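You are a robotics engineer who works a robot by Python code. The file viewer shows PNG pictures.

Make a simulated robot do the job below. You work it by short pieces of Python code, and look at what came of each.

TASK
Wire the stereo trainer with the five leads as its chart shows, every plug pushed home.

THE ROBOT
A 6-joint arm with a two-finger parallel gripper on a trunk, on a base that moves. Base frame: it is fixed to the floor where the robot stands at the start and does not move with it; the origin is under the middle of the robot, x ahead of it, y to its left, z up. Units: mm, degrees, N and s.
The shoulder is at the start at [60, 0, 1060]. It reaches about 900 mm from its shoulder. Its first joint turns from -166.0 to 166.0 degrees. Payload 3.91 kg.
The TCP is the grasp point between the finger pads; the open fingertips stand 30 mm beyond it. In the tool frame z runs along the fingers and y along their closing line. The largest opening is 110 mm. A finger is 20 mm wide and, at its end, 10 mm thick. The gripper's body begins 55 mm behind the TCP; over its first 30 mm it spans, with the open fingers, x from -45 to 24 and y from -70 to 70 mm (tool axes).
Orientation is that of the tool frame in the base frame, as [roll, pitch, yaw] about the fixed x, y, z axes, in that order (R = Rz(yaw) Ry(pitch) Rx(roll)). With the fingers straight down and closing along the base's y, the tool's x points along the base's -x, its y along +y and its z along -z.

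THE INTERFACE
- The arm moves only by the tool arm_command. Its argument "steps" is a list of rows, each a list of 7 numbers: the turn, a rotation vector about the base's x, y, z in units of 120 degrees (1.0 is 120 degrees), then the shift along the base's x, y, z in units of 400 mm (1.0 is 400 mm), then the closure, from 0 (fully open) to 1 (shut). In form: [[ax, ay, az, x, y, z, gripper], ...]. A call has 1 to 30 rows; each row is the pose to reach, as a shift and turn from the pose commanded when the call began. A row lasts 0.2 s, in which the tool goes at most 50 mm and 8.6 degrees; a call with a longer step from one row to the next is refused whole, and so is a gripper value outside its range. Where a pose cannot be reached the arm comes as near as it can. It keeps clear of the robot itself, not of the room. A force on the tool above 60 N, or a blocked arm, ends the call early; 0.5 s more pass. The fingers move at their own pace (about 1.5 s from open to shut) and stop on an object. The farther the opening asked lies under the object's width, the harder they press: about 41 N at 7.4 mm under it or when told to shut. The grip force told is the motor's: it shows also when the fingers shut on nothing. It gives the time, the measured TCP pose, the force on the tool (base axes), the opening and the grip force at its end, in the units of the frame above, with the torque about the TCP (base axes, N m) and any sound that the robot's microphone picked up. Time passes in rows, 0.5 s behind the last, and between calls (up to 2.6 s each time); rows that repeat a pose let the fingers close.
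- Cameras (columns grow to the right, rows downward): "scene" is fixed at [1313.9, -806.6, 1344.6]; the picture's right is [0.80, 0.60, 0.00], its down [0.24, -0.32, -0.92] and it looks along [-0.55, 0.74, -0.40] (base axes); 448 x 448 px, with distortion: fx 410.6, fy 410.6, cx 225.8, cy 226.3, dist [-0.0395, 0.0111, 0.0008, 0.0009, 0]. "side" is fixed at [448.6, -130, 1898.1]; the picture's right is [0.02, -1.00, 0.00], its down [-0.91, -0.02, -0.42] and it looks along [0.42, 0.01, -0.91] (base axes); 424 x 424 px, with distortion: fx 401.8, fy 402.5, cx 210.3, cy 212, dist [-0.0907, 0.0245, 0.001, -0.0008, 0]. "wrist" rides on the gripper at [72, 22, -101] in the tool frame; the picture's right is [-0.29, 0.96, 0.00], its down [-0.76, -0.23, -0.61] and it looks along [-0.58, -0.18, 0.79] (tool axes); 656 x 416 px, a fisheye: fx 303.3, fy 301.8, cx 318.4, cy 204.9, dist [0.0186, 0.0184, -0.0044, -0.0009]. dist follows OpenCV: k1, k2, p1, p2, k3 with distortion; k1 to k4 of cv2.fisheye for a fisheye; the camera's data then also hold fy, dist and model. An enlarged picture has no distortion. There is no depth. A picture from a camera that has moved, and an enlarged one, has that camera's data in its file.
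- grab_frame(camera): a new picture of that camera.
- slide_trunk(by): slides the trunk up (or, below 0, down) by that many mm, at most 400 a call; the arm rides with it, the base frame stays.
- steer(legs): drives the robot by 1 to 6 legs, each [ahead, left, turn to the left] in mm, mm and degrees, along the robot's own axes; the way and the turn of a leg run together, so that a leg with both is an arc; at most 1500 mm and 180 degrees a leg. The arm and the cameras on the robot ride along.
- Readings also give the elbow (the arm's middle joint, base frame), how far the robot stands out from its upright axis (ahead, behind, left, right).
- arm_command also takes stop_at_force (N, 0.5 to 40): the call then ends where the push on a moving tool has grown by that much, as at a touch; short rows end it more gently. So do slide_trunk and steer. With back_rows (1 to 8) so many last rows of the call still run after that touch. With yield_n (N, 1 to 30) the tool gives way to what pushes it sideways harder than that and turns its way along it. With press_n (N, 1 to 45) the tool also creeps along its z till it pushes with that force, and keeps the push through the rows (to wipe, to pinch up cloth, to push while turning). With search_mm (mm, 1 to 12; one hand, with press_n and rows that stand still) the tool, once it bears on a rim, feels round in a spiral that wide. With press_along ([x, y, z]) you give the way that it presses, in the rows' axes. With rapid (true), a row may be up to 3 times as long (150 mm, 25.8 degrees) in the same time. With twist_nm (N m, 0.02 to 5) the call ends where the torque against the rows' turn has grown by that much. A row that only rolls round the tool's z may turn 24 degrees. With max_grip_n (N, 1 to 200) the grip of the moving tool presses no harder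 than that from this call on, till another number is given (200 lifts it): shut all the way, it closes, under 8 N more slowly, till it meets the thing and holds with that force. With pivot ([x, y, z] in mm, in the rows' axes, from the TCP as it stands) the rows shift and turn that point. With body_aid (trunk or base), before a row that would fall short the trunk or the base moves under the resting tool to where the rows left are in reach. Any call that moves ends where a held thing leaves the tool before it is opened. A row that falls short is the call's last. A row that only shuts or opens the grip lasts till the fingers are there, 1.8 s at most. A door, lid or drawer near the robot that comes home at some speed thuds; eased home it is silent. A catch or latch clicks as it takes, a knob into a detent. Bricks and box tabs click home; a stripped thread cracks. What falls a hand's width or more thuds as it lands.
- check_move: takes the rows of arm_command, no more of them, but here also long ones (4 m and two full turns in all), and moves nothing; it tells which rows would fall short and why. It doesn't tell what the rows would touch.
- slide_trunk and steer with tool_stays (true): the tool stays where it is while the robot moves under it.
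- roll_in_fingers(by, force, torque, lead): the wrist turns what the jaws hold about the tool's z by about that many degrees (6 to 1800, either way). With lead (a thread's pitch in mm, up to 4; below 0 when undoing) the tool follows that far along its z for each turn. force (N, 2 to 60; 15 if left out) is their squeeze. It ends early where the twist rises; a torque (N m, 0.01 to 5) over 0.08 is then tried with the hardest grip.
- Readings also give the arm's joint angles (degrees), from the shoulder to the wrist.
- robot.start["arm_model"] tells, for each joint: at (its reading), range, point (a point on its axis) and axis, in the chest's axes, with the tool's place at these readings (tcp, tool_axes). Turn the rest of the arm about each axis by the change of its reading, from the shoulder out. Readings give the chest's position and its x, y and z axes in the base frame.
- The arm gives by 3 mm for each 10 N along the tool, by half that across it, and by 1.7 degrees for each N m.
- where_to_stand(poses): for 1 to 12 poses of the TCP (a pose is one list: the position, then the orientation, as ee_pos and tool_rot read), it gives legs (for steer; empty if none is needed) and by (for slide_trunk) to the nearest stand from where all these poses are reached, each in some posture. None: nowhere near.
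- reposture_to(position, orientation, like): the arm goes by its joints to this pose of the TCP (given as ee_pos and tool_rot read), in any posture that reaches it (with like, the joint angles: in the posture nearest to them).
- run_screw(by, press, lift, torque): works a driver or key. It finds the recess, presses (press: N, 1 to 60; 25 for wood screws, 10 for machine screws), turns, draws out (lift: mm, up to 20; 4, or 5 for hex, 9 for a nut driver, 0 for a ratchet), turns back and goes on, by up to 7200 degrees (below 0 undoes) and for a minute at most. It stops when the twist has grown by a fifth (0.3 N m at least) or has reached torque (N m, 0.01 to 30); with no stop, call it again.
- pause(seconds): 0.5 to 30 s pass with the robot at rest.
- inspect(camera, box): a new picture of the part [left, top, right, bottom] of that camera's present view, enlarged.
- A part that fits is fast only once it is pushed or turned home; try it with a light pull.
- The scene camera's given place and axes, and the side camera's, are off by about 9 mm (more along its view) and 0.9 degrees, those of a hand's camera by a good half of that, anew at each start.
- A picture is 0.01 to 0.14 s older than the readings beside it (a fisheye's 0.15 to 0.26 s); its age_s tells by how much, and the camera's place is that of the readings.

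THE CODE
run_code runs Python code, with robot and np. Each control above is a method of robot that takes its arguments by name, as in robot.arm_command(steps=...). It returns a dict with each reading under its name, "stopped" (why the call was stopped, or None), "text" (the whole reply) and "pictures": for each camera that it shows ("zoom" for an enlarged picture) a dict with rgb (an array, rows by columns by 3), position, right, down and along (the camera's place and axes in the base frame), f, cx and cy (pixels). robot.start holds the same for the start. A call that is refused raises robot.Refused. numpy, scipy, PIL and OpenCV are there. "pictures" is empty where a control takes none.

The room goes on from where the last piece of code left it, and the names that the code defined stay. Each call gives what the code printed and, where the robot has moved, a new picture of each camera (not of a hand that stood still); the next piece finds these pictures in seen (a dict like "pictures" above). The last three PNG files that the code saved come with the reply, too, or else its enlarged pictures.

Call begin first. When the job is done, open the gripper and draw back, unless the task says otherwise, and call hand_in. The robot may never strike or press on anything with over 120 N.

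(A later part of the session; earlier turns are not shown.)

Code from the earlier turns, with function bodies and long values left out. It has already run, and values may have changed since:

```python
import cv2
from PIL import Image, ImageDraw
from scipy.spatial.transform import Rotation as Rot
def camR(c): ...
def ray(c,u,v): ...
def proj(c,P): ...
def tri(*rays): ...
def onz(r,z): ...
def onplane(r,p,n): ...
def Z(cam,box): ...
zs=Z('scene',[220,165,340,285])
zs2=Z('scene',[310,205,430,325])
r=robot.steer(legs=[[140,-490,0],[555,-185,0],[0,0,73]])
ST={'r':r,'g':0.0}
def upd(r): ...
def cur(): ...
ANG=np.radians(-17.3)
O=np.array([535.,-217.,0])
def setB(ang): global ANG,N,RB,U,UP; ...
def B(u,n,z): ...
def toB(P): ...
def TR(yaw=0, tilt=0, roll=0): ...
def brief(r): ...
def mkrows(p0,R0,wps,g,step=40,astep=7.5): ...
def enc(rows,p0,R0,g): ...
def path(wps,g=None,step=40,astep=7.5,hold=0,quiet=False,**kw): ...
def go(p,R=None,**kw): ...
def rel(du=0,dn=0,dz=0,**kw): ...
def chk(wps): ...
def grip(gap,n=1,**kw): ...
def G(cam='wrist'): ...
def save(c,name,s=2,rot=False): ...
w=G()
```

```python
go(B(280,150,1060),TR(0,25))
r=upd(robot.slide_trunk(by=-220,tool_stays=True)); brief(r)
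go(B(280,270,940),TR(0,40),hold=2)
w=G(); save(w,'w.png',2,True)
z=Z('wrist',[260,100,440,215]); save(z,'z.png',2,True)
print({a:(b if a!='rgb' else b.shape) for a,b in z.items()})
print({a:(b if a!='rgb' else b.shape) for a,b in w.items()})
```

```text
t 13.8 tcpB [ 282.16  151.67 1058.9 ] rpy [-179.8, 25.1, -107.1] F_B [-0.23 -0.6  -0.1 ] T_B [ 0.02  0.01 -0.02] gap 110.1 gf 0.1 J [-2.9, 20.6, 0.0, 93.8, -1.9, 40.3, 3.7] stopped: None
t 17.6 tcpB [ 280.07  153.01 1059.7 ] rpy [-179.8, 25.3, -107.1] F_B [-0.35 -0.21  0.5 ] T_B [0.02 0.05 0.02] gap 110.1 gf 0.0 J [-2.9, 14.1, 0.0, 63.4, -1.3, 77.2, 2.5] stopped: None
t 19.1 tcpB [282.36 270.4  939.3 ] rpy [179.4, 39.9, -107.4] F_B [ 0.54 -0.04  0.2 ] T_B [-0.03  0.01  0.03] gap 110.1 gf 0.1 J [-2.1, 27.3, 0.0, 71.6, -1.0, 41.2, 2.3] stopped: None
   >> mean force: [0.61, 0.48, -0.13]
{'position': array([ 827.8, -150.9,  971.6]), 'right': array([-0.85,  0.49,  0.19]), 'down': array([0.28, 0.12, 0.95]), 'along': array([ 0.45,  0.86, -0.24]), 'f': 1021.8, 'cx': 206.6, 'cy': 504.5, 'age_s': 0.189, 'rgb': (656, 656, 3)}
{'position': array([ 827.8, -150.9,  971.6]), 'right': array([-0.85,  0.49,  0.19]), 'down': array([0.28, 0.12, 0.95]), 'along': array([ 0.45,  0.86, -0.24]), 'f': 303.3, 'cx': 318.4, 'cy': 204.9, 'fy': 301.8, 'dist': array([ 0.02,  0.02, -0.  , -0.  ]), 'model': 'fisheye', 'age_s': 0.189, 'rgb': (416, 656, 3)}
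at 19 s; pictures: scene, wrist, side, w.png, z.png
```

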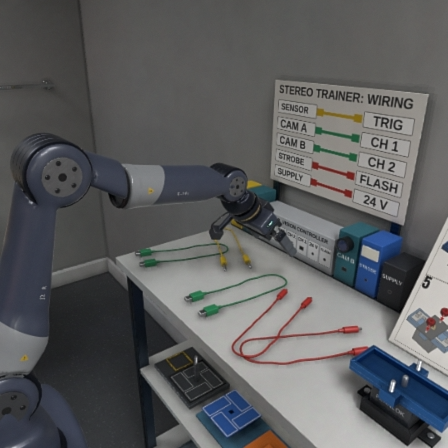

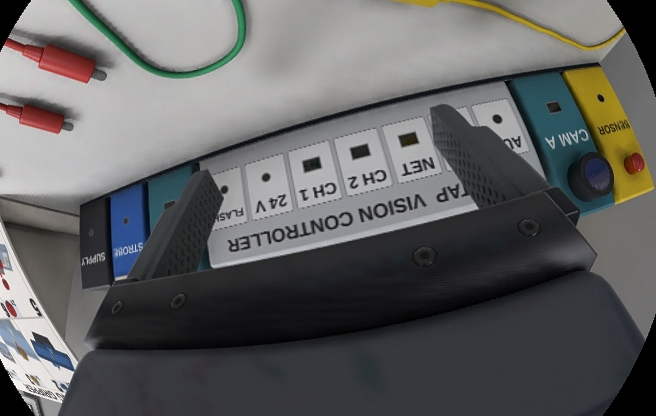

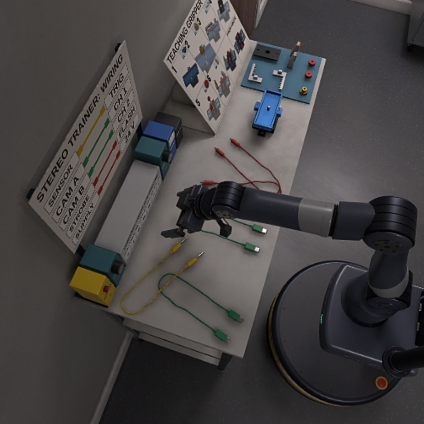

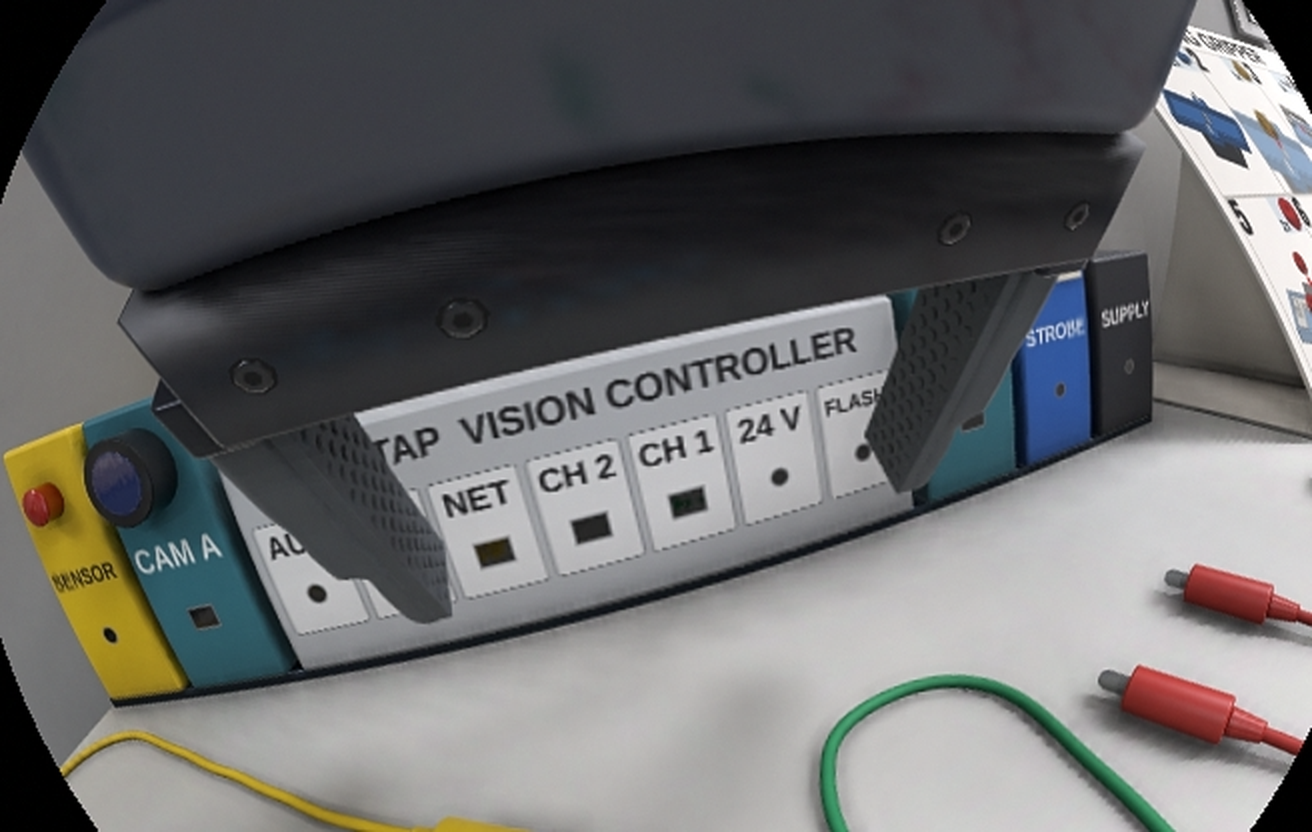

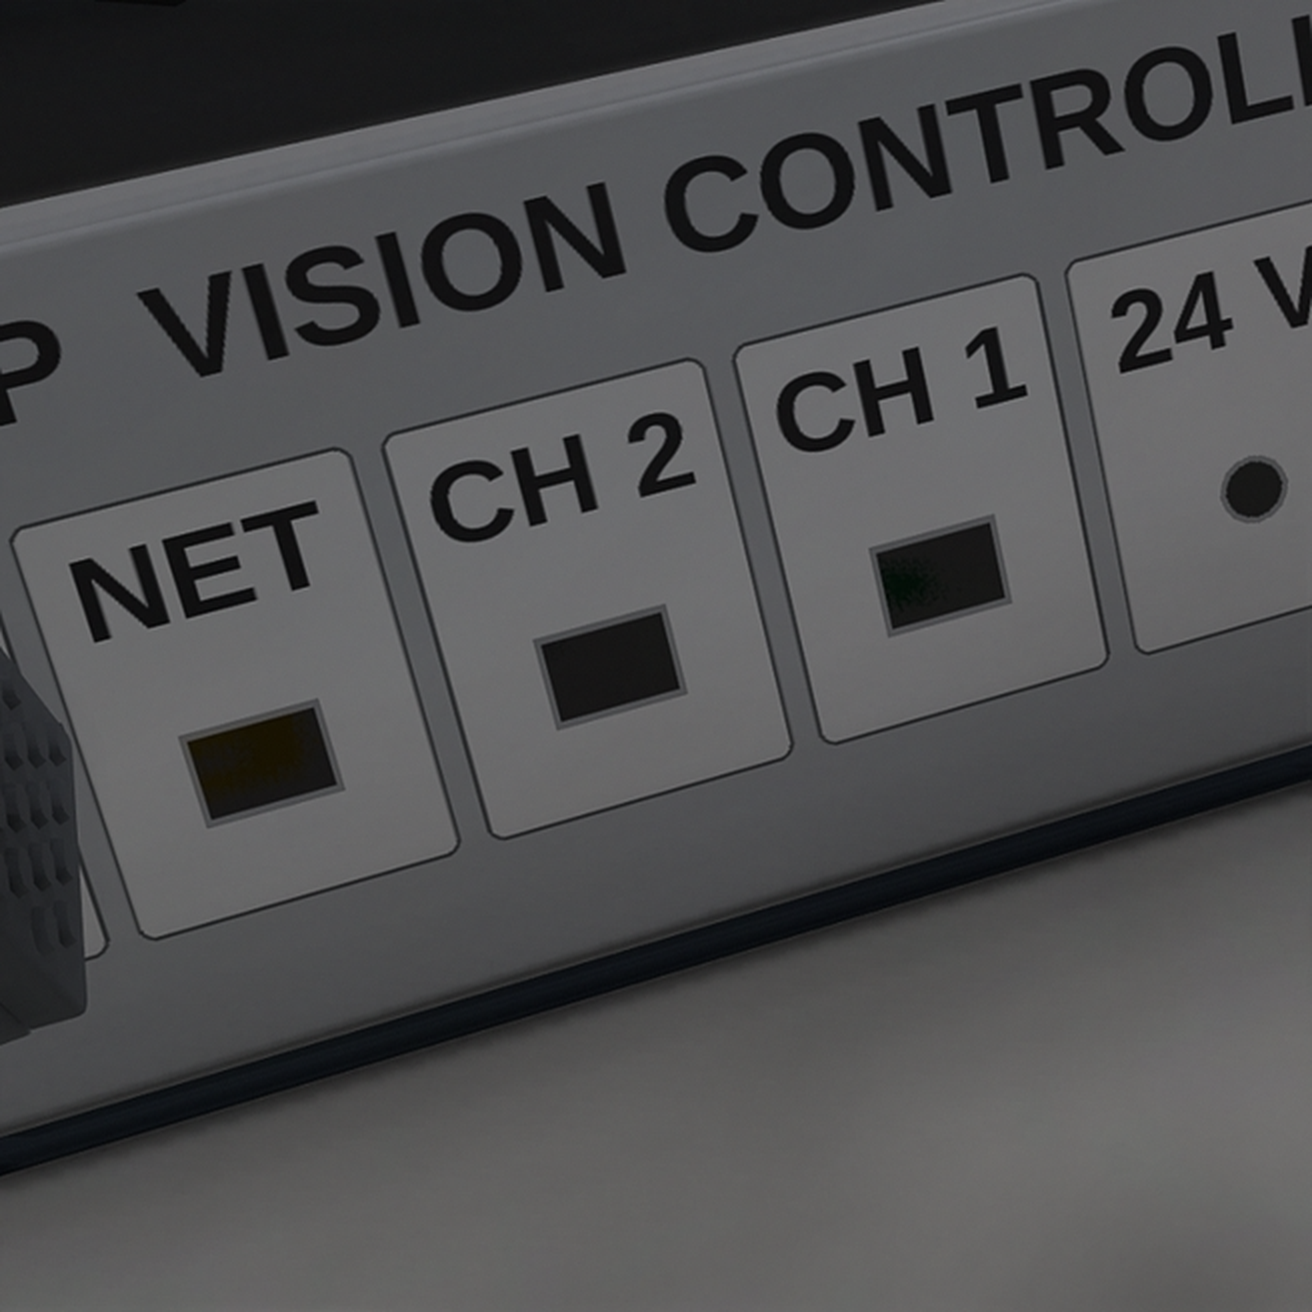

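```python
from scipy import ndimage as ndi
ST['cmd']=cur()
def meas():
    r=ST['r']; return np.array(r['ee_pos'],float),Rot.from_euler('xyz',r['tool_rot'],degrees=True).as_matrix()
def cur(): return ST['cmd']
def path(wps,g=None,step=40,astep=7.5,hold=0,quiet=False,**kw):
    if g is None: g=ST['g']
    ST['g']=g
    p0,R0=cur()
    wps=[(np.array(p,float),R0 if R is None else R) for p,R in wps]
    rows=mkrows(p0,R0,wps,g,step,astep); rows+= [rows[-1]]*hold
    while rows:
        k=0
        while k<min(30,len(rows)) and Rot.from_matrix(rows[k][1]@R0.T).magnitude()<np.radians(150): k+=1
        ch,rows=rows[:k],rows[k:]
        r=upd(robot.arm_command(steps=[[float(x) for x in q] for q in enc(ch,p0,R0,g)],**kw))
        p0,R0=ch[-1]; ST['cmd']=(p0,R0)
        if r['stopped'] or 'press_n' in kw or 'yield_n' in kw or np.linalg.norm(meas()[0]-p0)>12:
            ST['cmd']=meas(); 
            if rows or not r['stopped']: print('  (cmd reset to measured; off by',toB(meas()[0])-toB(p0),')')
            break
    if not quiet or r['stopped']: brief(r)
    return r
px={'SENSOR':(601,98),'CAMA':(554,107),'AUX':(497,119),'NET':(409,140),'CH2':(360,152),'CH1':(312,165),'24V':(266,177),'FLASH':(224,190),'CAMB':(169,205),'STROBE':(126,221),'SUPPLY':(91,232)}
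for k,p in px.items(): print(k,toB(onplane(ray(w,*p),B(0,364,0),N)))
px2={'SENSOR':(552,99),'CAMA':(509,107),'TRIG':(428,125),'NET':(393,133),'CH2':(358,142),'CH1':(322,151),'24V':(287,161),'FLASH':(254,170),'STROBE':(170,196),'SUPPLY':(136,208)}
Z_=Z('scene',[220,165,340,285]);
sp={'SENSOR':(zs,59,189),'CAMA':(zs,106,213),'AUX':(zs,156,237),'NET':(zs,226,271),'CH2':(zs,263,290),'CH1':(zs,303,310),'24V':(zs,345,331),'FLASH':(zs,389,353),'CAMB':(zs2,126,238),'STROBE':(zs2,207,278),'SUPPLY':(zs2,295,323)}
for k in px: 
    P,e=tri(ray(w,*px[k]),ray(*sp[k])); print(k,toB(P),e)
```

```text
SENSOR [ 26.89 364.   884.48]
CAMA [ 86.29 364.   884.72]
AUX [144.82 364.   885.06]
NET [220.1  364.   885.95]
CH2 [258.51 364.   885.88]
CH1 [296.43 364.   886.23]
24V [334.62 364.   885.66]
FLASH [373.26 364.   886.37]
CAMB [432.83 364.   884.75]
STROBE [492.01 364.   886.92]
SUPPLY [553.46 364.   886.28]
SENSOR [ 16.82 367.89 884.63] [4.84, 4.84]
CAMA [ 95.44 349.7  893.86] [4.12, 4.12]
AUX [151.46 349.72 894.21] [3.46, 3.46]
NET [221.57 352.94 893.13] [2.66, 2.66]
CH2 [258.01 352.92 892.84] [2.42, 2.42]
CH1 [294.2  354.29 892.23] [2.02, 2.02]
24V [330.79 355.05 891.47] [2.1, 2.1]
FLASH [367.84 355.08 891.75] [1.72, 1.72]
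CAMB [424.71 355.71 891.  ] [2.72, 2.72]
STROBE [482.74 356.5  891.71] [1.71, 1.71]
SUPPLY [540.79 355.76 891.35] [1.69, 1.69]
at 19 s; pictures: 034_zoom.png
```

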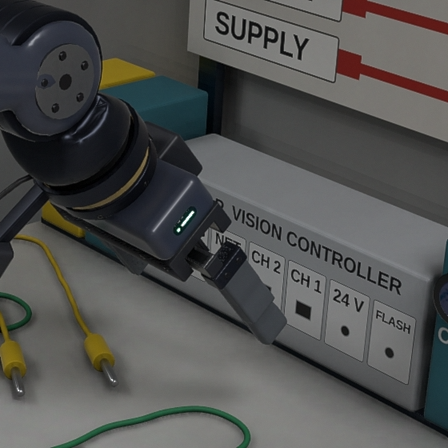

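```python
PORT={k:B(u,355,891) for k,u in {'SENSOR':35,'CAMA':92,'AUX':148,'TRIG':184.5,'NET':221,'CH2':258,'CH1':294.5,'24V':331,'FLASH':368,'CAMB':425,'STROBE':482,'SUPPLY':540}.items()}
RECT=('CAMA','NET','CH2','CH1','CAMB')
# nominal hand-eye from this picture
pm,Rm=meas()
print('cam in tool',(np.array(w['position'])-pm)@Rm, '\n',(Rm.T@camR(w)).T)
HE={'t':np.array([72,22,-101.]),'R':None}
def wz(P,half=55,cam=None):
    c=cam if cam is not None else G()
    q=proj(c,P)[0]
    x0=int(np.clip(q[0]-half,0,656-2*half));y0=int(np.clip(q[1]-half,0,416-2*half))
    return Z('wrist',[x0,y0,x0+2*half,y0+2*half])
def detect(z,k,P,tol=7):
    q=proj(z,P)[0]
    J=np.array([proj(z,P+U)[0]-q,proj(z,P+UP)[0]-q]).T; s2=abs(np.linalg.det(J))
    H,W=z['rgb'].shape[:2]
    if not(15<q[0]<W-15 and 15<q[1]<H-15): return None
    g=cv2.GaussianBlur(z['rgb'][:,:,2].astype(np.float32),(0,0),0.8) if k!='SENSOR' else cv2.GaussianBlur(z['rgb'][:,:,1].astype(np.float32),(0,0),0.8)
    A0=(13*9 if k in RECT else 34)*s2
    out=[]
    for th in np.arange(24,90,3):
        lab,n=ndi.label(g<th)
        if n==0: continue
        ar=ndi.sum(np.ones_like(g),lab,range(1,n+1))
        for i in np.where((ar>0.55*A0)&(ar<1.6*A0))[0]:
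            m=ndi.binary_fill_holes(lab==i+1); ys,xs=np.nonzero(m)
            if xs.min()==0 or ys.min()==0 or xs.max()==W-1 or ys.max()==H-1: continue
            c=np.array([xs.mean(),ys.mean()]); Ji=np.linalg.inv(J); d=Ji@(c-q)
            if np.linalg.norm(d)>tol: continue
            mm=(np.stack([xs,ys],1)-c)@Ji.T; C=np.cov(mm.T); a=len(xs)/s2
            if k in RECT: wd,ht=np.sqrt(12*np.diag(C)); fill=a/(wd*ht); ok=abs(fill-1)<0.02 and 1.25<wd/ht<1.75
            else: wd,ht=4*np.sqrt(np.diag(C)); fill=a/(np.pi/4*wd*ht); ok=abs(fill-1)<0.02 and 0.88<wd/ht<1.14
            if ok: out.append((c,wd,ht,th))
    if not out: return None
    return out[len(out)//2]
def visible(c,P):
    q=proj(c,P)[0]
    if (np.array(P)-c['position'])@c['along']<30: return False
    if not(25<q[0]<631 and 20<q[1]<400): return False
    if np.hypot(q[0]-318,q[1]-205)>300: return False
    return q[1]<np.interp(q[0],[100,330,550,600],[285,243,190,240])-10
for k,P in PORT.items():
    if visible(w,P):
        z=wz(P,cam=w); d=detect(z,k,P)
        print(k,None if d is None else (toB(onplane(ray(z,*d[0]),B(0,355,0),N)),round(d[1],2),round(d[2],2),d[3]),z['f'])
```

```text
cam in tool [  71.54   23.32 -101.68] 
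 [[-0.29  0.96  0.  ]
 [-0.76 -0.23 -0.61]
 [-0.58 -0.18  0.8 ]]
CAMA (array([ 93.75, 355.  , 888.61]), np.float64(12.6), np.float64(8.8), np.int64(45)) 762.0
AUX (array([149.4 , 355.  , 888.89]), np.float64(7.34), np.float64(7.28), np.int64(51)) 1075.7
TRIG None 1307.5
NET (array([221.91, 355.  , 889.23]), np.float64(12.79), np.float64(8.89), np.int64(57)) 1527.9
CH2 (array([258.31, 355.  , 889.42]), np.float64(12.89), np.float64(8.93), np.int64(57)) 1672.3
CH1 (array([294.77, 355.  , 889.65]), np.float64(12.9), np.float64(8.9), np.int64(57)) 1729.4
24V (array([331.44, 355.  , 889.73]), np.float64(6.6), np.float64(6.48), np.int64(57)) 1695.5
FLASH (array([368.13, 355.  , 889.93]), np.float64(6.51), np.float64(6.39), np.int64(48)) 1590.8
CAMB None 1378.7
STROBE (array([482.65, 355.  , 890.46]), np.float64(6.52), np.float64(6.26), np.int64(66)) 1149.8
SUPPLY (array([540.8 , 355.  , 890.75]), np.float64(6.32), np.float64(6.2), np.int64(60)) 949.1
at 19 s; pictures: 043_zoom.png, 044_zoom.png, 045_zoom.png
```

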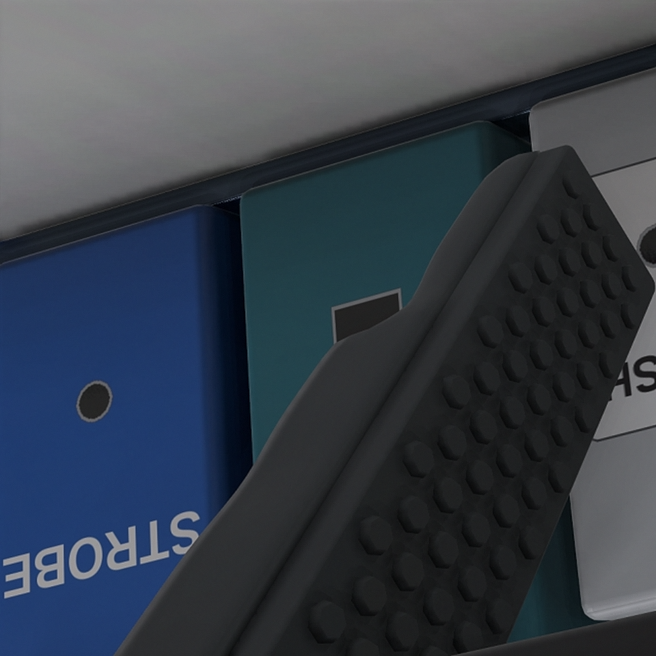

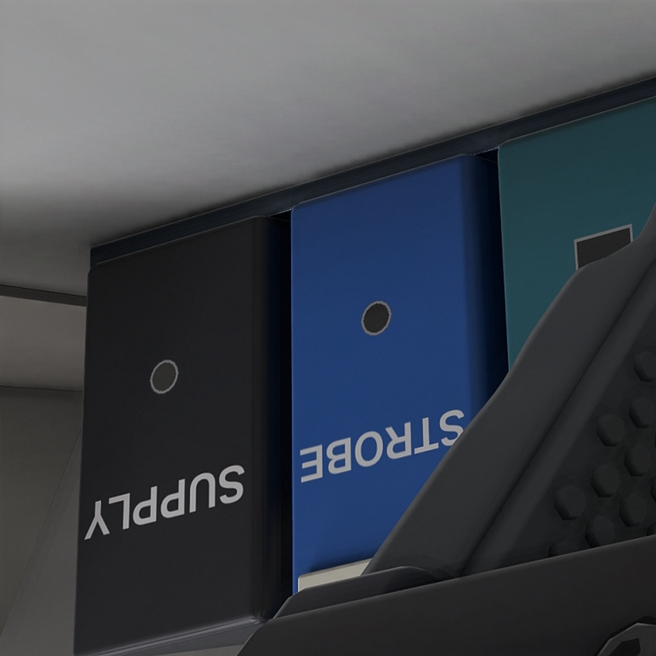

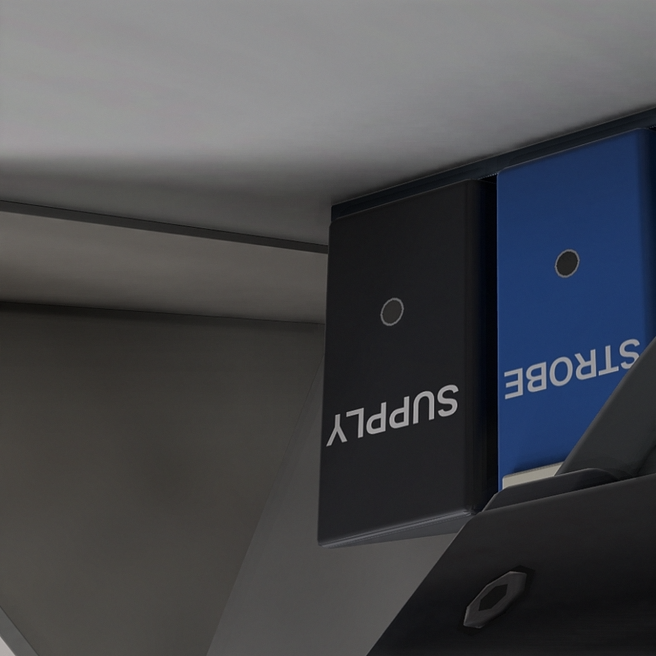

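```python
OBS=[]
def observe(keys=None,store=True,tol=7):
    c=G(); o={'cam':c,'meas':meas(),'cmd':cur(),'d':{},'J':ST['r']['joint angles']}
    for k,P in PORT.items():
        if keys and k not in keys: continue
        if visible(c,P):
            z=wz(P,cam=c); d=detect(z,k,P,tol)
            if d is not None: o['d'][k]=(np.array([(d[0][0]-z['cx'])/z['f'],(d[0][1]-z['cy'])/z['f']]),d[1],d[2])
    if store: OBS.append(o)
    return o
import time
t0=time.time()
observe()
poses=[((400,270,930),(0,40,0)),((470,260,930),(-10,40,0)),((420,250,940),(25,40,0)),((330,240,960),(0,35,20)),((230,240,960),(0,40,-20)),((150,260,930),(-25,40,0)),((90,270,925),(0,40,0)),((110,250,930),(20,45,0)),((200,290,915),(0,40,0)),((260,180,990),(0,45,0)),((300,280,950),(0,28,0)),((300,250,960),(0,55,0))]
for p,a in poses:
    go(B(*p),TR(*a),hold=2,quiet=True)
    if ST['r']['stopped']: break
    o=observe(); c=o['cam']; pc,Rc=o['cmd']; pm,Rm=o['meas']
    print(p,a,list(o['d']),'meas-cmd',(pm-pc)@RB,'camtool(cmd)',(c['position']-pc)@Rc,'camtool(meas)',(c['position']-pm)@Rm)
print(time.time()-t0)
save(G(),'w.png',1,True)
```

```text
(400, 270, 930) (0, 40, 0) ['TRIG', 'NET', 'CH2', '24V', 'FLASH', 'CAMB', 'STROBE'] meas-cmd [-1.36 -0.67 -0.2 ] camtool(cmd) [  73.19   24.64 -102.54] camtool(meas) [  72.55   22.74 -102.38]
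(470, 260, 930) (-10, 40, 0) ['CH1', '24V', 'CAMB', 'STROBE', 'SUPPLY'] meas-cmd [-2.1  -0.52  0.9 ] camtool(cmd) [  71.69   23.65 -101.93] camtool(meas) [  71.71   21.57 -100.62]
(420, 250, 940) (25, 40, 0) ['SENSOR', 'CAMA', 'CH2', 'CH1', '24V', 'FLASH', 'CAMB', 'SUPPLY'] meas-cmd [-0.75 -0.75  0.1 ] camtool(cmd) [  70.51   24.76 -100.55] camtool(meas) [  70.23   23.65 -100.31]
(330, 240, 960) (0, 35, 20) ['SENSOR', 'CAMA', 'AUX', 'TRIG', 'NET', 'CH2', 'CH1', '24V', 'FLASH', 'CAMB'] meas-cmd [-0.37 -0.96  0.2 ] camtool(cmd) [  72.17   24.47 -100.2 ] camtool(meas) [ 71.4   23.52 -99.73]
(230, 240, 960) (0, 40, -20) ['SENSOR', 'TRIG', 'NET', 'CH2', 'CH1', '24V', 'FLASH', 'CAMB', 'STROBE', 'SUPPLY'] meas-cmd [-2.72 -0.9   0.1 ] camtool(cmd) [  72.05   24.12 -102.06] camtool(meas) [  72.06   21.02 -100.79]
(150, 260, 930) (-25, 40, 0) ['SENSOR', 'AUX', 'TRIG', 'NET', 'CH2', 'CH1', '24V', 'FLASH'] meas-cmd [-1.44  0.15 -0.5 ] camtool(cmd) [  71.53   24.54 -103.1 ] camtool(meas) [  71.3    22.36 -103.05]
(90, 270, 925) (0, 40, 0) ['SENSOR', 'CAMA', 'AUX', 'CH1', '24V', 'FLASH', 'CAMB', 'STROBE'] meas-cmd [-2.75 -0.98  0.8 ] camtool(cmd) [  72.87   27.07 -100.83] camtool(meas) [ 72.35  23.9  -99.88]
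(110, 250, 930) (20, 45, 0) ['SENSOR', 'CAMA', 'AUX', 'NET', 'CH2', 'CH1', '24V'] meas-cmd [-3.31 -0.69  0.6 ] camtool(cmd) [  69.86   23.6  -101.4 ] camtool(meas) [  70.58   19.44 -101.51]
(200, 290, 915) (0, 40, 0) ['SENSOR', 'AUX', 'TRIG', 'NET', 'CH2', 'FLASH', 'CAMB', 'STROBE', 'SUPPLY'] meas-cmd [-0.18 -0.06  0.3 ] camtool(cmd) [  70.8    21.97 -101.44] camtool(meas) [  71.12   21.08 -101.2 ]
(260, 180, 990) (0, 45, 0) ['SENSOR', 'CAMA', 'TRIG', 'NET', 'CH2', 'CH1', '24V', 'FLASH', 'STROBE', 'SUPPLY'] meas-cmd [-0.04 -2.78 -0.3 ] camtool(cmd) [  73.4    23.56 -103.38] camtool(meas) [  71.07   22.24 -102.02]
(300, 280, 950) (0, 28, 0) ['CAMA', 'AUX', 'CH2', 'CH1', '24V', 'FLASH', 'STROBE', 'SUPPLY'] meas-cmd [ 0.17 -1.54 -1.7 ] camtool(cmd) [  71.87   22.58 -100.05] camtool(meas) [  69.78   21.66 -101.02]
(300, 250, 960) (0, 55, 0) ['CAMA', 'AUX', 'TRIG', 'NET', 'CH2', 'CH1', '24V', 'FLASH', 'CAMB', 'STROBE', 'SUPPLY'] meas-cmd [-0.78 -0.43 -0.1 ] camtool(cmd) [  71.86   23.39 -101.75] camtool(meas) [  71.04   21.64 -102.01]
866.9707725048065
at 36 s; pictures: scene, wrist, side, w.png
```

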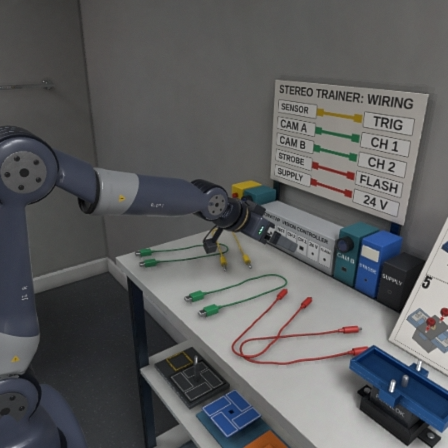

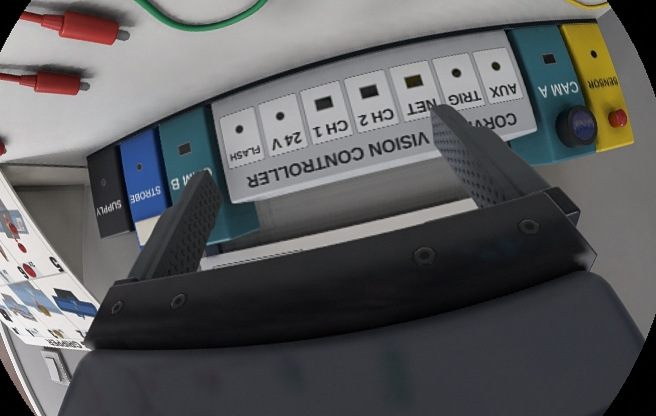

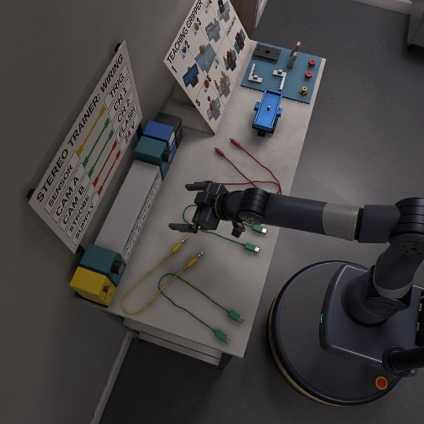

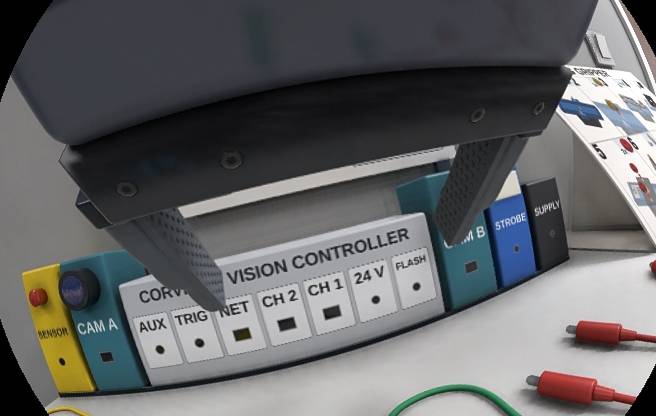

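```python
from scipy.optimize import least_squares
KEYS=list(PORT)
def orth(M):
    u,s,vt=np.linalg.svd(M); return u@vt
# nominal mount rotation
Rn=Rot.from_matrix([orth(o['meas'][1].T@camR(o['cam'])) for o in OBS]).mean().as_matrix(); tn=np.array([72,22,-101.])
print(Rn.T)
def toolpose(o,src):
    if src=='cam':
        R=orth(camR(o['cam']))@Rn.T; return np.array(o['cam']['position'])-R@tn,R
    return o[src]
def fit(src):
    def res(x):
        t=tn+x[:3];Rc=Rn@Rot.from_rotvec(x[3:6]).as_matrix();P=x[6:].reshape(-1,3);out=[]
        for o in OBS:
            p,R=toolpose(o,src);cp=p+R@t;cR=R@Rc
            for k,d in o['d'].items():
                X=(P[KEYS.index(k)]-cp)@cR; v=np.array([*d[0],1]);v/=np.linalg.norm(v)
                out+=list(np.cross(v,X))
        return np.array(out)
    x0=np.r_[np.zeros(6),np.array([PORT[k] for k in KEYS]).ravel()]
    s=least_squares(res,x0)
    print(src,'rms mm',np.sqrt(np.mean(s.fun**2)*1.5),'dt',s.x[:3],'dr',np.degrees(s.x[3:6]))
    return s.x
X={s:fit(s) for s in ('cmd','meas','cam')}
print(toB(X['cam'][6:].reshape(-1,3)))
print(toB(X['cmd'][6:].reshape(-1,3)))
t0=time.time(); c=G(); t1=time.time(); z=wz(PORT['CH1'],cam=c); t2=time.time(); d=detect(z,'CH1',PORT['CH1']); print(t1-t0,t2-t1,time.time()-t2)
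```

```text
[[-0.29  0.96  0.  ]
 [-0.76 -0.23 -0.61]
 [-0.58 -0.18  0.79]]
cmd rms mm 0.9151763297591763 dt [-8.04 -3.    2.39] dr [ 0.36  0.19 -0.19]
meas rms mm 0.5744429600939814 dt [-4.4  -3.69  2.55] dr [0.21 0.33 0.23]
cam rms mm 0.7301372464096564 dt [-4.88 -3.06  2.45] dr [0.15 0.18 0.29]
[[ 34.57 365.33 889.67]
 [ 92.74 364.76 889.67]
 [149.73 365.21 889.44]
 [187.22 363.55 889.77]
 [224.04 362.87 889.88]
 [260.83 362.56 890.13]
 [297.95 363.34 889.68]
 [334.68 362.67 889.7 ]
 [371.31 362.02 889.85]
 [427.95 361.54 889.75]
 [485.92 361.48 889.88]
 [541.94 359.63 890.82]]
[[ 36.62 363.89 890.08]
 [ 93.88 364.28 890.04]
 [150.45 364.58 890.26]
 [187.18 366.13 889.57]
 [224.21 366.16 889.52]
 [260.96 366.01 889.84]
 [298.18 365.93 889.95]
 [335.26 366.08 889.89]
 [372.02 365.93 890.24]
 [429.46 365.87 890.11]
 [486.87 366.08 890.56]
 [544.42 365.84 891.1 ]]
1.1747026443481445 0.6061229705810547 1.709956169128418
at 36 s; pictures: 211_zoom.png
```

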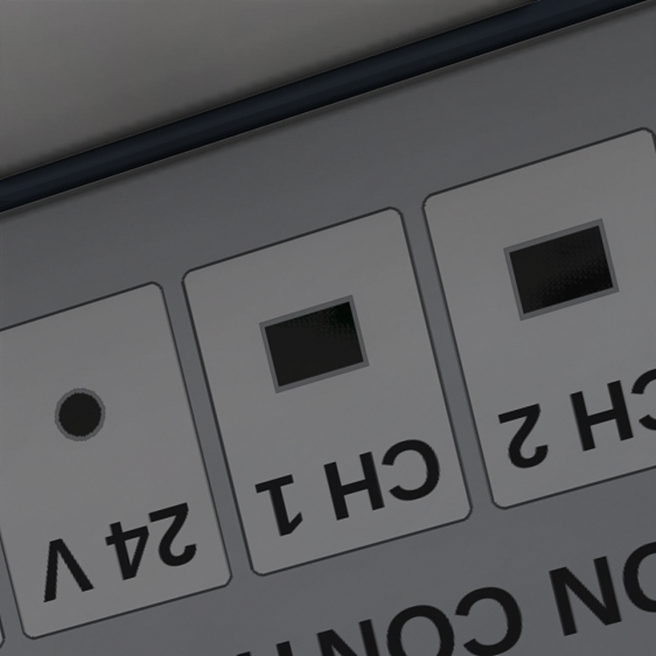

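```python
def avgpose(o):
    p1,R1=o['meas'];p2,R2=toolpose(o,'cam')
    return (p1+p2)/2,Rot.from_matrix([R1,R2]).mean().as_matrix()
def BA(obs,verbose=True):
    n=len(obs);base=[avgpose(o) for o in obs]
    def unpack(x):
        t=tn+x[:3];Rc=Rn@Rot.from_rotvec(x[3:6]).as_matrix()
        ang,n0,z0=x[6:9];us=x[9:21];dn=x[21:33]
        P=np.array([B(u,n0+ang*(u-290)+d,z0) for u,d in zip(us,dn)])
        poses=[(b[0]+x[33+6*i:36+6*i],Rot.from_rotvec(x[36+6*i:39+6*i]).as_matrix()@b[1]) for i,b in enumerate(base)]
        return t,Rc,P,poses
    def res(x,parts=False):
        t,Rc,P,poses=unpack(x);out=[]
        for o,(p,R) in zip(obs,poses):
            cp=p+R@t;cR=R@Rc
            for k,d in o['d'].items():
                Xc=(P[KEYS.index(k)]-cp)@cR; v=np.array([*d[0],1]);v/=np.linalg.norm(v)
                out+=list(np.cross(v,Xc)/0.05)
        if parts: return np.array(out)*0.05
        d=x[33:].reshape(-1,6)
        return np.r_[out,(d[:,:3]/0.45).ravel(),(np.degrees(d[:,3:])/0.12).ravel(),x[21:33]/0.3,x[:3]/5,np.degrees(x[3:6])/0.5]
    x0=np.r_[np.zeros(6),0,362,890,[toB(PORT[k])[0] for k in KEYS],np.zeros(12+6*n)]
    s=least_squares(res,x0,x_scale='jac')
    t,Rc,P,poses=unpack(s.x)
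    C=np.linalg.inv(s.jac.T@s.jac);sd=np.sqrt(np.diag(C))
    print('img rms mm',np.sqrt(np.mean(res(s.x,True)**2)*1.5),'dt',s.x[:3],sd[:3],'dr',np.degrees(s.x[3:6]),np.degrees(sd[3:6]),'ang',np.degrees(s.x[6]),np.degrees(sd[6]),'n,z',s.x[7:9],sd[7:9])
    print(toB(P).T, np.diff(toB(P)[:,0]))
    for src in ('cmd','meas','cam'):
        e=np.array([np.r_[(toolpose(o,src)[0]-p)@RB,np.degrees(Rot.from_matrix(toolpose(o,src)[1]@R.T).as_rotvec())@RB] for o,(p,R) in zip(obs,poses)])
        print(src,'mean',e.mean(0),'sd',e.std(0))
    return t,Rc,P,poses
tC,RC,PP,poses=BA(OBS)
for k in KEYS: print(k,np.mean([o['d'][k][1:] for o in OBS if k in o['d']],0)*1.0)
```

```text
img rms mm 0.024383952411175726 dt [-6.25 -4.43  2.55] [0.69 0.59 0.73] dr [0.07 0.53 0.26] [0.12 0.09 0.06] ang -0.1285334003284229 0.15017750442030803 n,z [364.9  890.68] [0.59 0.8 ]
[[ 34.62  92.67 149.77 186.81 223.78 260.8  297.79 334.77 371.72 428.56 486.36 544.01]
 [365.29 365.36 365.2  365.17 365.12 365.06 364.98 364.84 364.74 364.61 364.45 364.17]
 [890.68 890.68 890.68 890.68 890.68 890.68 890.68 890.68 890.68 890.68 890.68 890.68]] [58.05 57.1  37.04 36.97 37.02 36.99 36.98 36.95 56.84 57.8  57.64]
cmd mean [ 1.34  0.6  -0.35 -0.02  0.24  0.23] sd [1.12 0.92 0.78 0.12 0.18 0.12]
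meas mean [ 0.14 -0.18 -0.34  0.    0.    0.  ] sd [0.86 0.66 0.41 0.06 0.18 0.16]
cam mean [-0.14  0.18  0.34 -0.    0.    0.  ] sd [0.66 0.56 0.76 0.08 0.16 0.17]
SENSOR [7.4  7.27]
CAMA [12.66  8.78]
AUX [7.4  7.26]
TRIG [7.42 7.25]
NET [12.91  8.93]
CH2 [12.9   8.91]
CH1 [12.95  8.94]
24V [6.63 6.44]
FLASH [6.64 6.44]
CAMB [12.88  8.83]
STROBE [6.47 6.3 ]
SUPPLY [6.32 6.16]
at 36 s; pictures: none, as the robot has not moved
```

```python
us=toB(PP)[:,0]
PORT={k:B(u,364.9-0.0022*(u-290),890.7) for k,u in zip(KEYS,us)}
def toolest(c):
    p1,R1=meas();R2=orth(camR(c))@Rn.T;p2=np.array(c['position'])-R2@tn
    return (p1+p2)/2,Rot.from_matrix([R1,R2]).mean().as_matrix()
def withpose(c,p,R):
    d=dict(c);cR=R@RC;d['position']=p+R@tC;d['right'],d['down'],d['along']=cR.T;d['tool']=(p,R);return d
def fixc(c): return withpose(c,*toolest(c))
def intool(c): return withpose(c,np.zeros(3),np.eye(3))
def show(c,name,segs=(),pts=(),s=2,rot=False,gain=1.0):
    a=np.clip(c['rgb'].astype(float)*gain,0,255).astype(np.uint8)
    im=Image.fromarray(a);im=im.resize((int(im.width*s),int(im.height*s)),Image.LANCZOS);d=ImageDraw.Draw(im)
    for sg in segs:
        col=sg[2] if len(sg)>2 else (255,0,255)
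        q=(proj(c,np.linspace(sg[0],sg[1],8))+0.5)*s-0.5; d.line([tuple(x) for x in q],fill=col,width=1)
    for P in pts:
        q=(proj(c,P)[0]+0.5)*s-0.5; d.line([(q[0]-6,q[1]),(q[0]+6,q[1])],fill=(0,255,255));d.line([(q[0],q[1]-6),(q[0],q[1]+6)],fill=(0,255,255))
    if rot: im=im.rotate(180)
    im.save(name)
def fingersegs(gap):
    S=[]
    for sy in (1,-1):
        y=sy*gap/2
        c=[np.array(v,float) for v in [(10,y,-20),(10,y,30),(-10,y,30),(-10,y,-20)]]
        S+=[(c[i],c[i+1]) for i in range(3)]
        S+=[(c[1],c[1]+[0,sy*10,0]),(c[1]+[0,sy*10,0],c[1]+[0,sy*10,-30])]
    return S
r=grip(16)
z=Z('wrist',[270,110,390,230]); ZF16=z
show(intool(z),'f16.png',fingersegs(r['finger_gap']),gain=2)
r=grip(50)
z=Z('wrist',[240,90,420,230]); ZF50=z
show(intool(z),'f50.png',fingersegs(r['finger_gap']),gain=2)
```

```text
t 37.4 tcpB [298.75 249.74 959.5 ] rpy [-179.6, 55.1, -107.3] F_B [0.13 0.25 0.2 ] T_B [-0.04  0.01  0.02] gap 16.3 gf 0.1 J [-0.5, 19.6, 0.0, 85.8, -2.1, 19.5, 2.2] stopped: None
   >> mean force: [0.05, 0.05, -0.04]
t 38.2 tcpB [299.16 249.76 960.  ] rpy [-179.6, 55.1, -107.3] F_B [-0.28  0.23  0.5 ] T_B [ 0.02 -0.    0.  ] gap 50.4 gf 0.2 J [-0.4, 19.6, 0.0, 85.7, -2.0, 19.6, 2.1] stopped: None
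   >> mean force: [0.02, -0.29, 0.08]
at 38 s; pictures: scene, wrist, side, f16.png, f50.png
```

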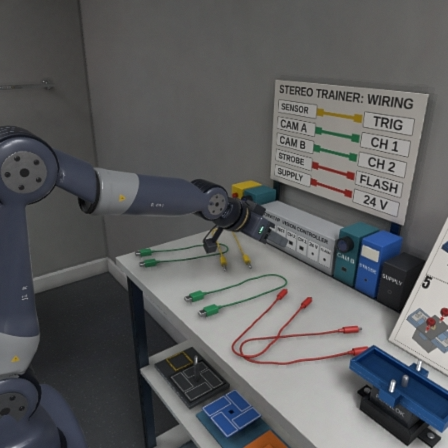

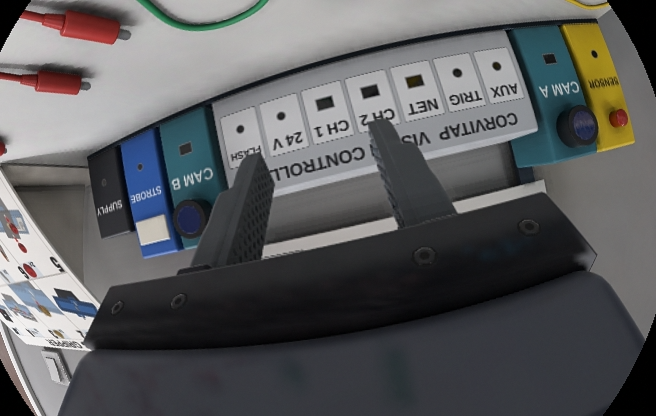

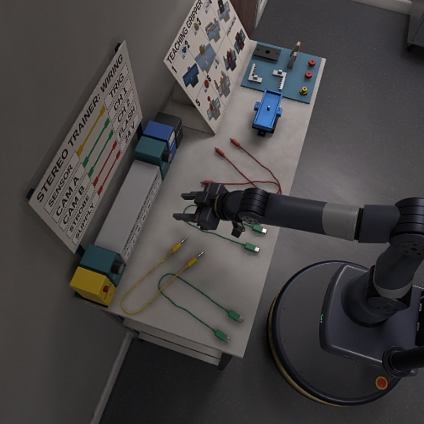

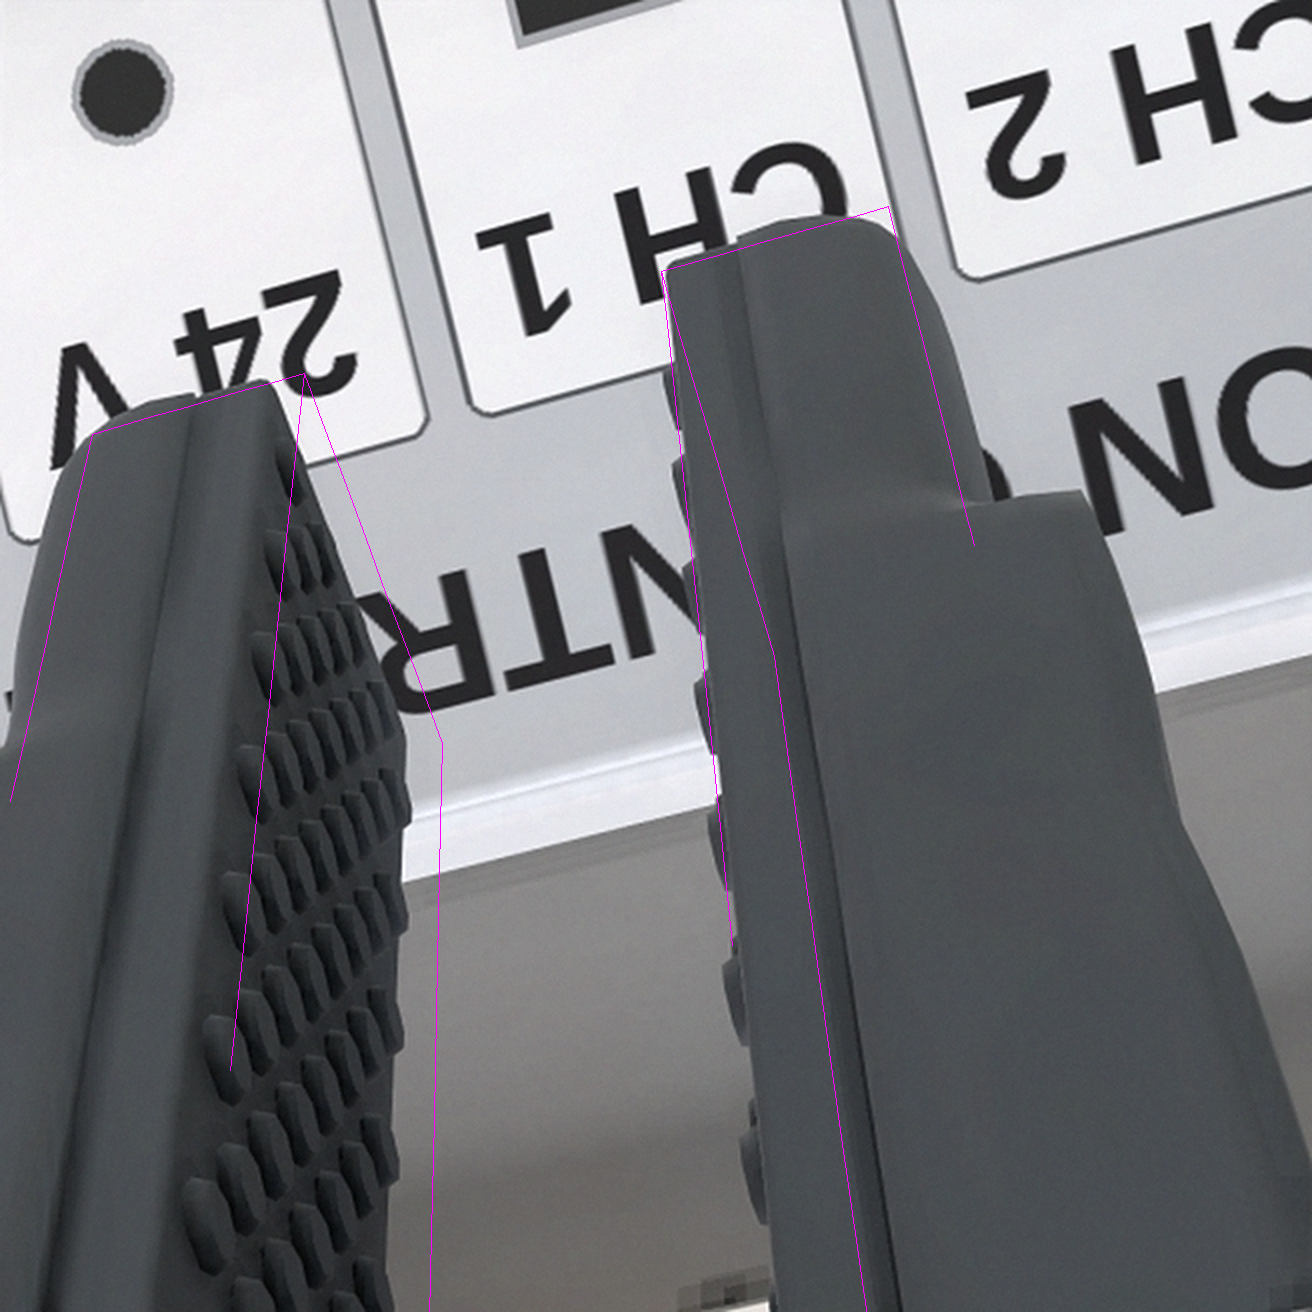

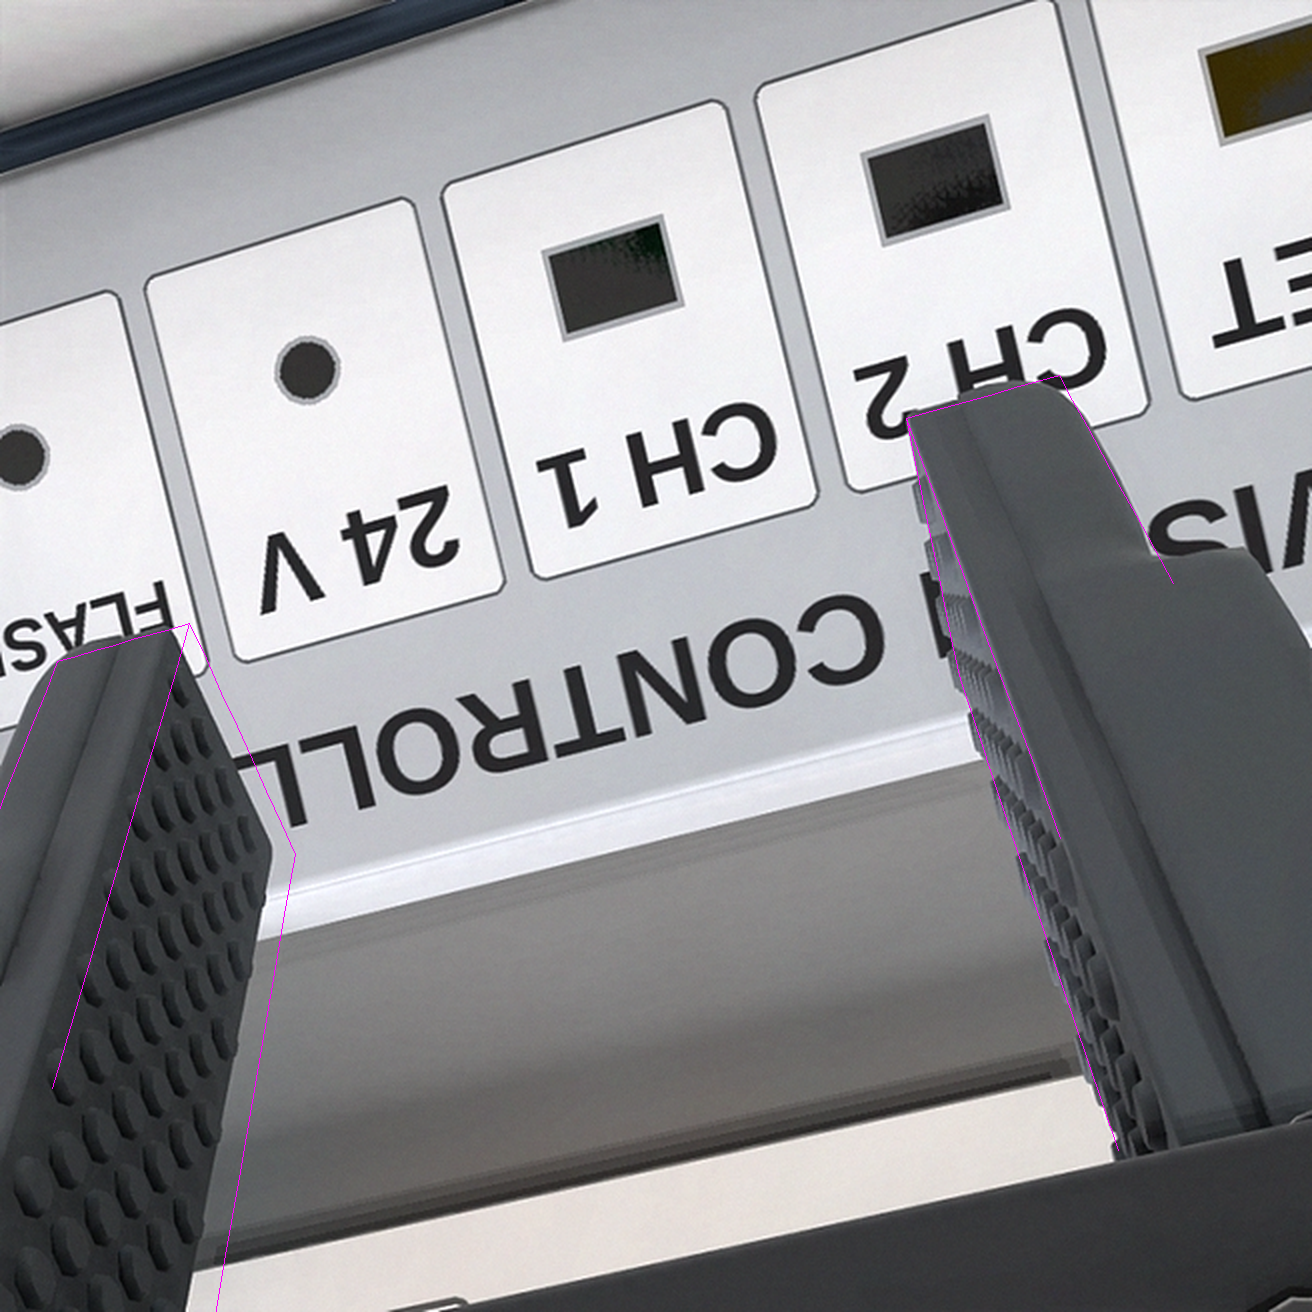

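```python
tC=tC+np.array([0,0.6,0])
for k in PORT: PORT[k]=PORT[k]-U*0.6
def ortho(c,u0,u1,n0,n1,zz,s=3):
    uu,nn=np.meshgrid(np.arange(u0,u1,1/s),np.arange(n1,n0,-1/s))
    P=O+uu.reshape(-1,1)*U+nn.reshape(-1,1)*N+UP*zz
    q=proj(c,P).astype(np.float32).reshape(*uu.shape,2)
    return cv2.remap(c['rgb'],q[...,0],q[...,1],cv2.INTER_CUBIC)
def gridsave(a,name,u0,u1,n0,n1,s,step=50,gain=1.0,segs=()):
    im=Image.fromarray(np.clip(a*float(gain),0,255).astype(np.uint8));d=ImageDraw.Draw(im,'RGBA')
    for u in range(int(np.ceil(u0/step)*step),int(u1),step):
        d.line([((u-u0)*s,0),((u-u0)*s,im.height)],fill=(0,0,255,60));d.text(((u-u0)*s+2,2),str(u),fill=(0,0,255,255))
    for n in range(int(np.ceil(n0/step)*step),int(n1),step):
        d.line([(0,(n1-n)*s),(im.width,(n1-n)*s)],fill=(0,0,255,60));d.text((2,(n1-n)*s+2),str(n),fill=(0,0,255,255))
    for a_,b_ in segs: d.line([((a_[0]-u0)*s,(n1-a_[1])*s),((b_[0]-u0)*s,(n1-b_[1])*s)],fill=(255,0,255,255))
    im.save(name)
go(B(150,260,1040),TR(0,0),g=0,hold=3); V1=fixc(G())
gridsave(ortho(V1,-30,350,-20,380,857),'o1.png',-30,350,-20,380,3)
go(B(480,240,1040),TR(0,0),g=0,hold=2); V2=fixc(G())
gridsave(ortho(V2,260,700,-20,380,857),'o2.png',260,700,-20,380,3)
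```

```text
(cmd reset to measured; off by [ 16.61  -1.98 -11.4 ] )
t 40.5 tcpB [ 166.61  258.02 1028.6 ] rpy [-179.9, 6.8, -107.3] F_B [-0.11  1.01  0.4 ] T_B [0.   0.03 0.01] gap 110.1 gf 0.0 J [-13.6, 54.4, 0.0, 2.8, -1.9, 116.1, 12.4] stopped: None
   >> out of reach, approached as far as the arm can: row 8 (row 8: joint 3, 5 at its end (1 is at the shoulder); short by 21.0 mm and 7.0 degrees)
  (cmd reset to measured; off by [-134.56    5.43   -6.5 ] )
t 41.9 tcpB [ 345.44  245.43 1033.5 ] rpy [-180.0, 3.6, -107.1] F_B [-0.22  0.04  0.3 ] T_B [ 0.01 -0.01  0.02] gap 110.1 gf 0.1 J [4.6, 48.9, 0.0, 11.8, 0.4, 115.6, -4.7] stopped: None
   >> out of reach, approached as far as the arm can: row 5 (row 5: joint 5 at its end (1 is at the shoulder); short by 21.0 mm and 1.0 degrees)
at 42 s; pictures: scene, wrist, side, o1.png, o2.png
```

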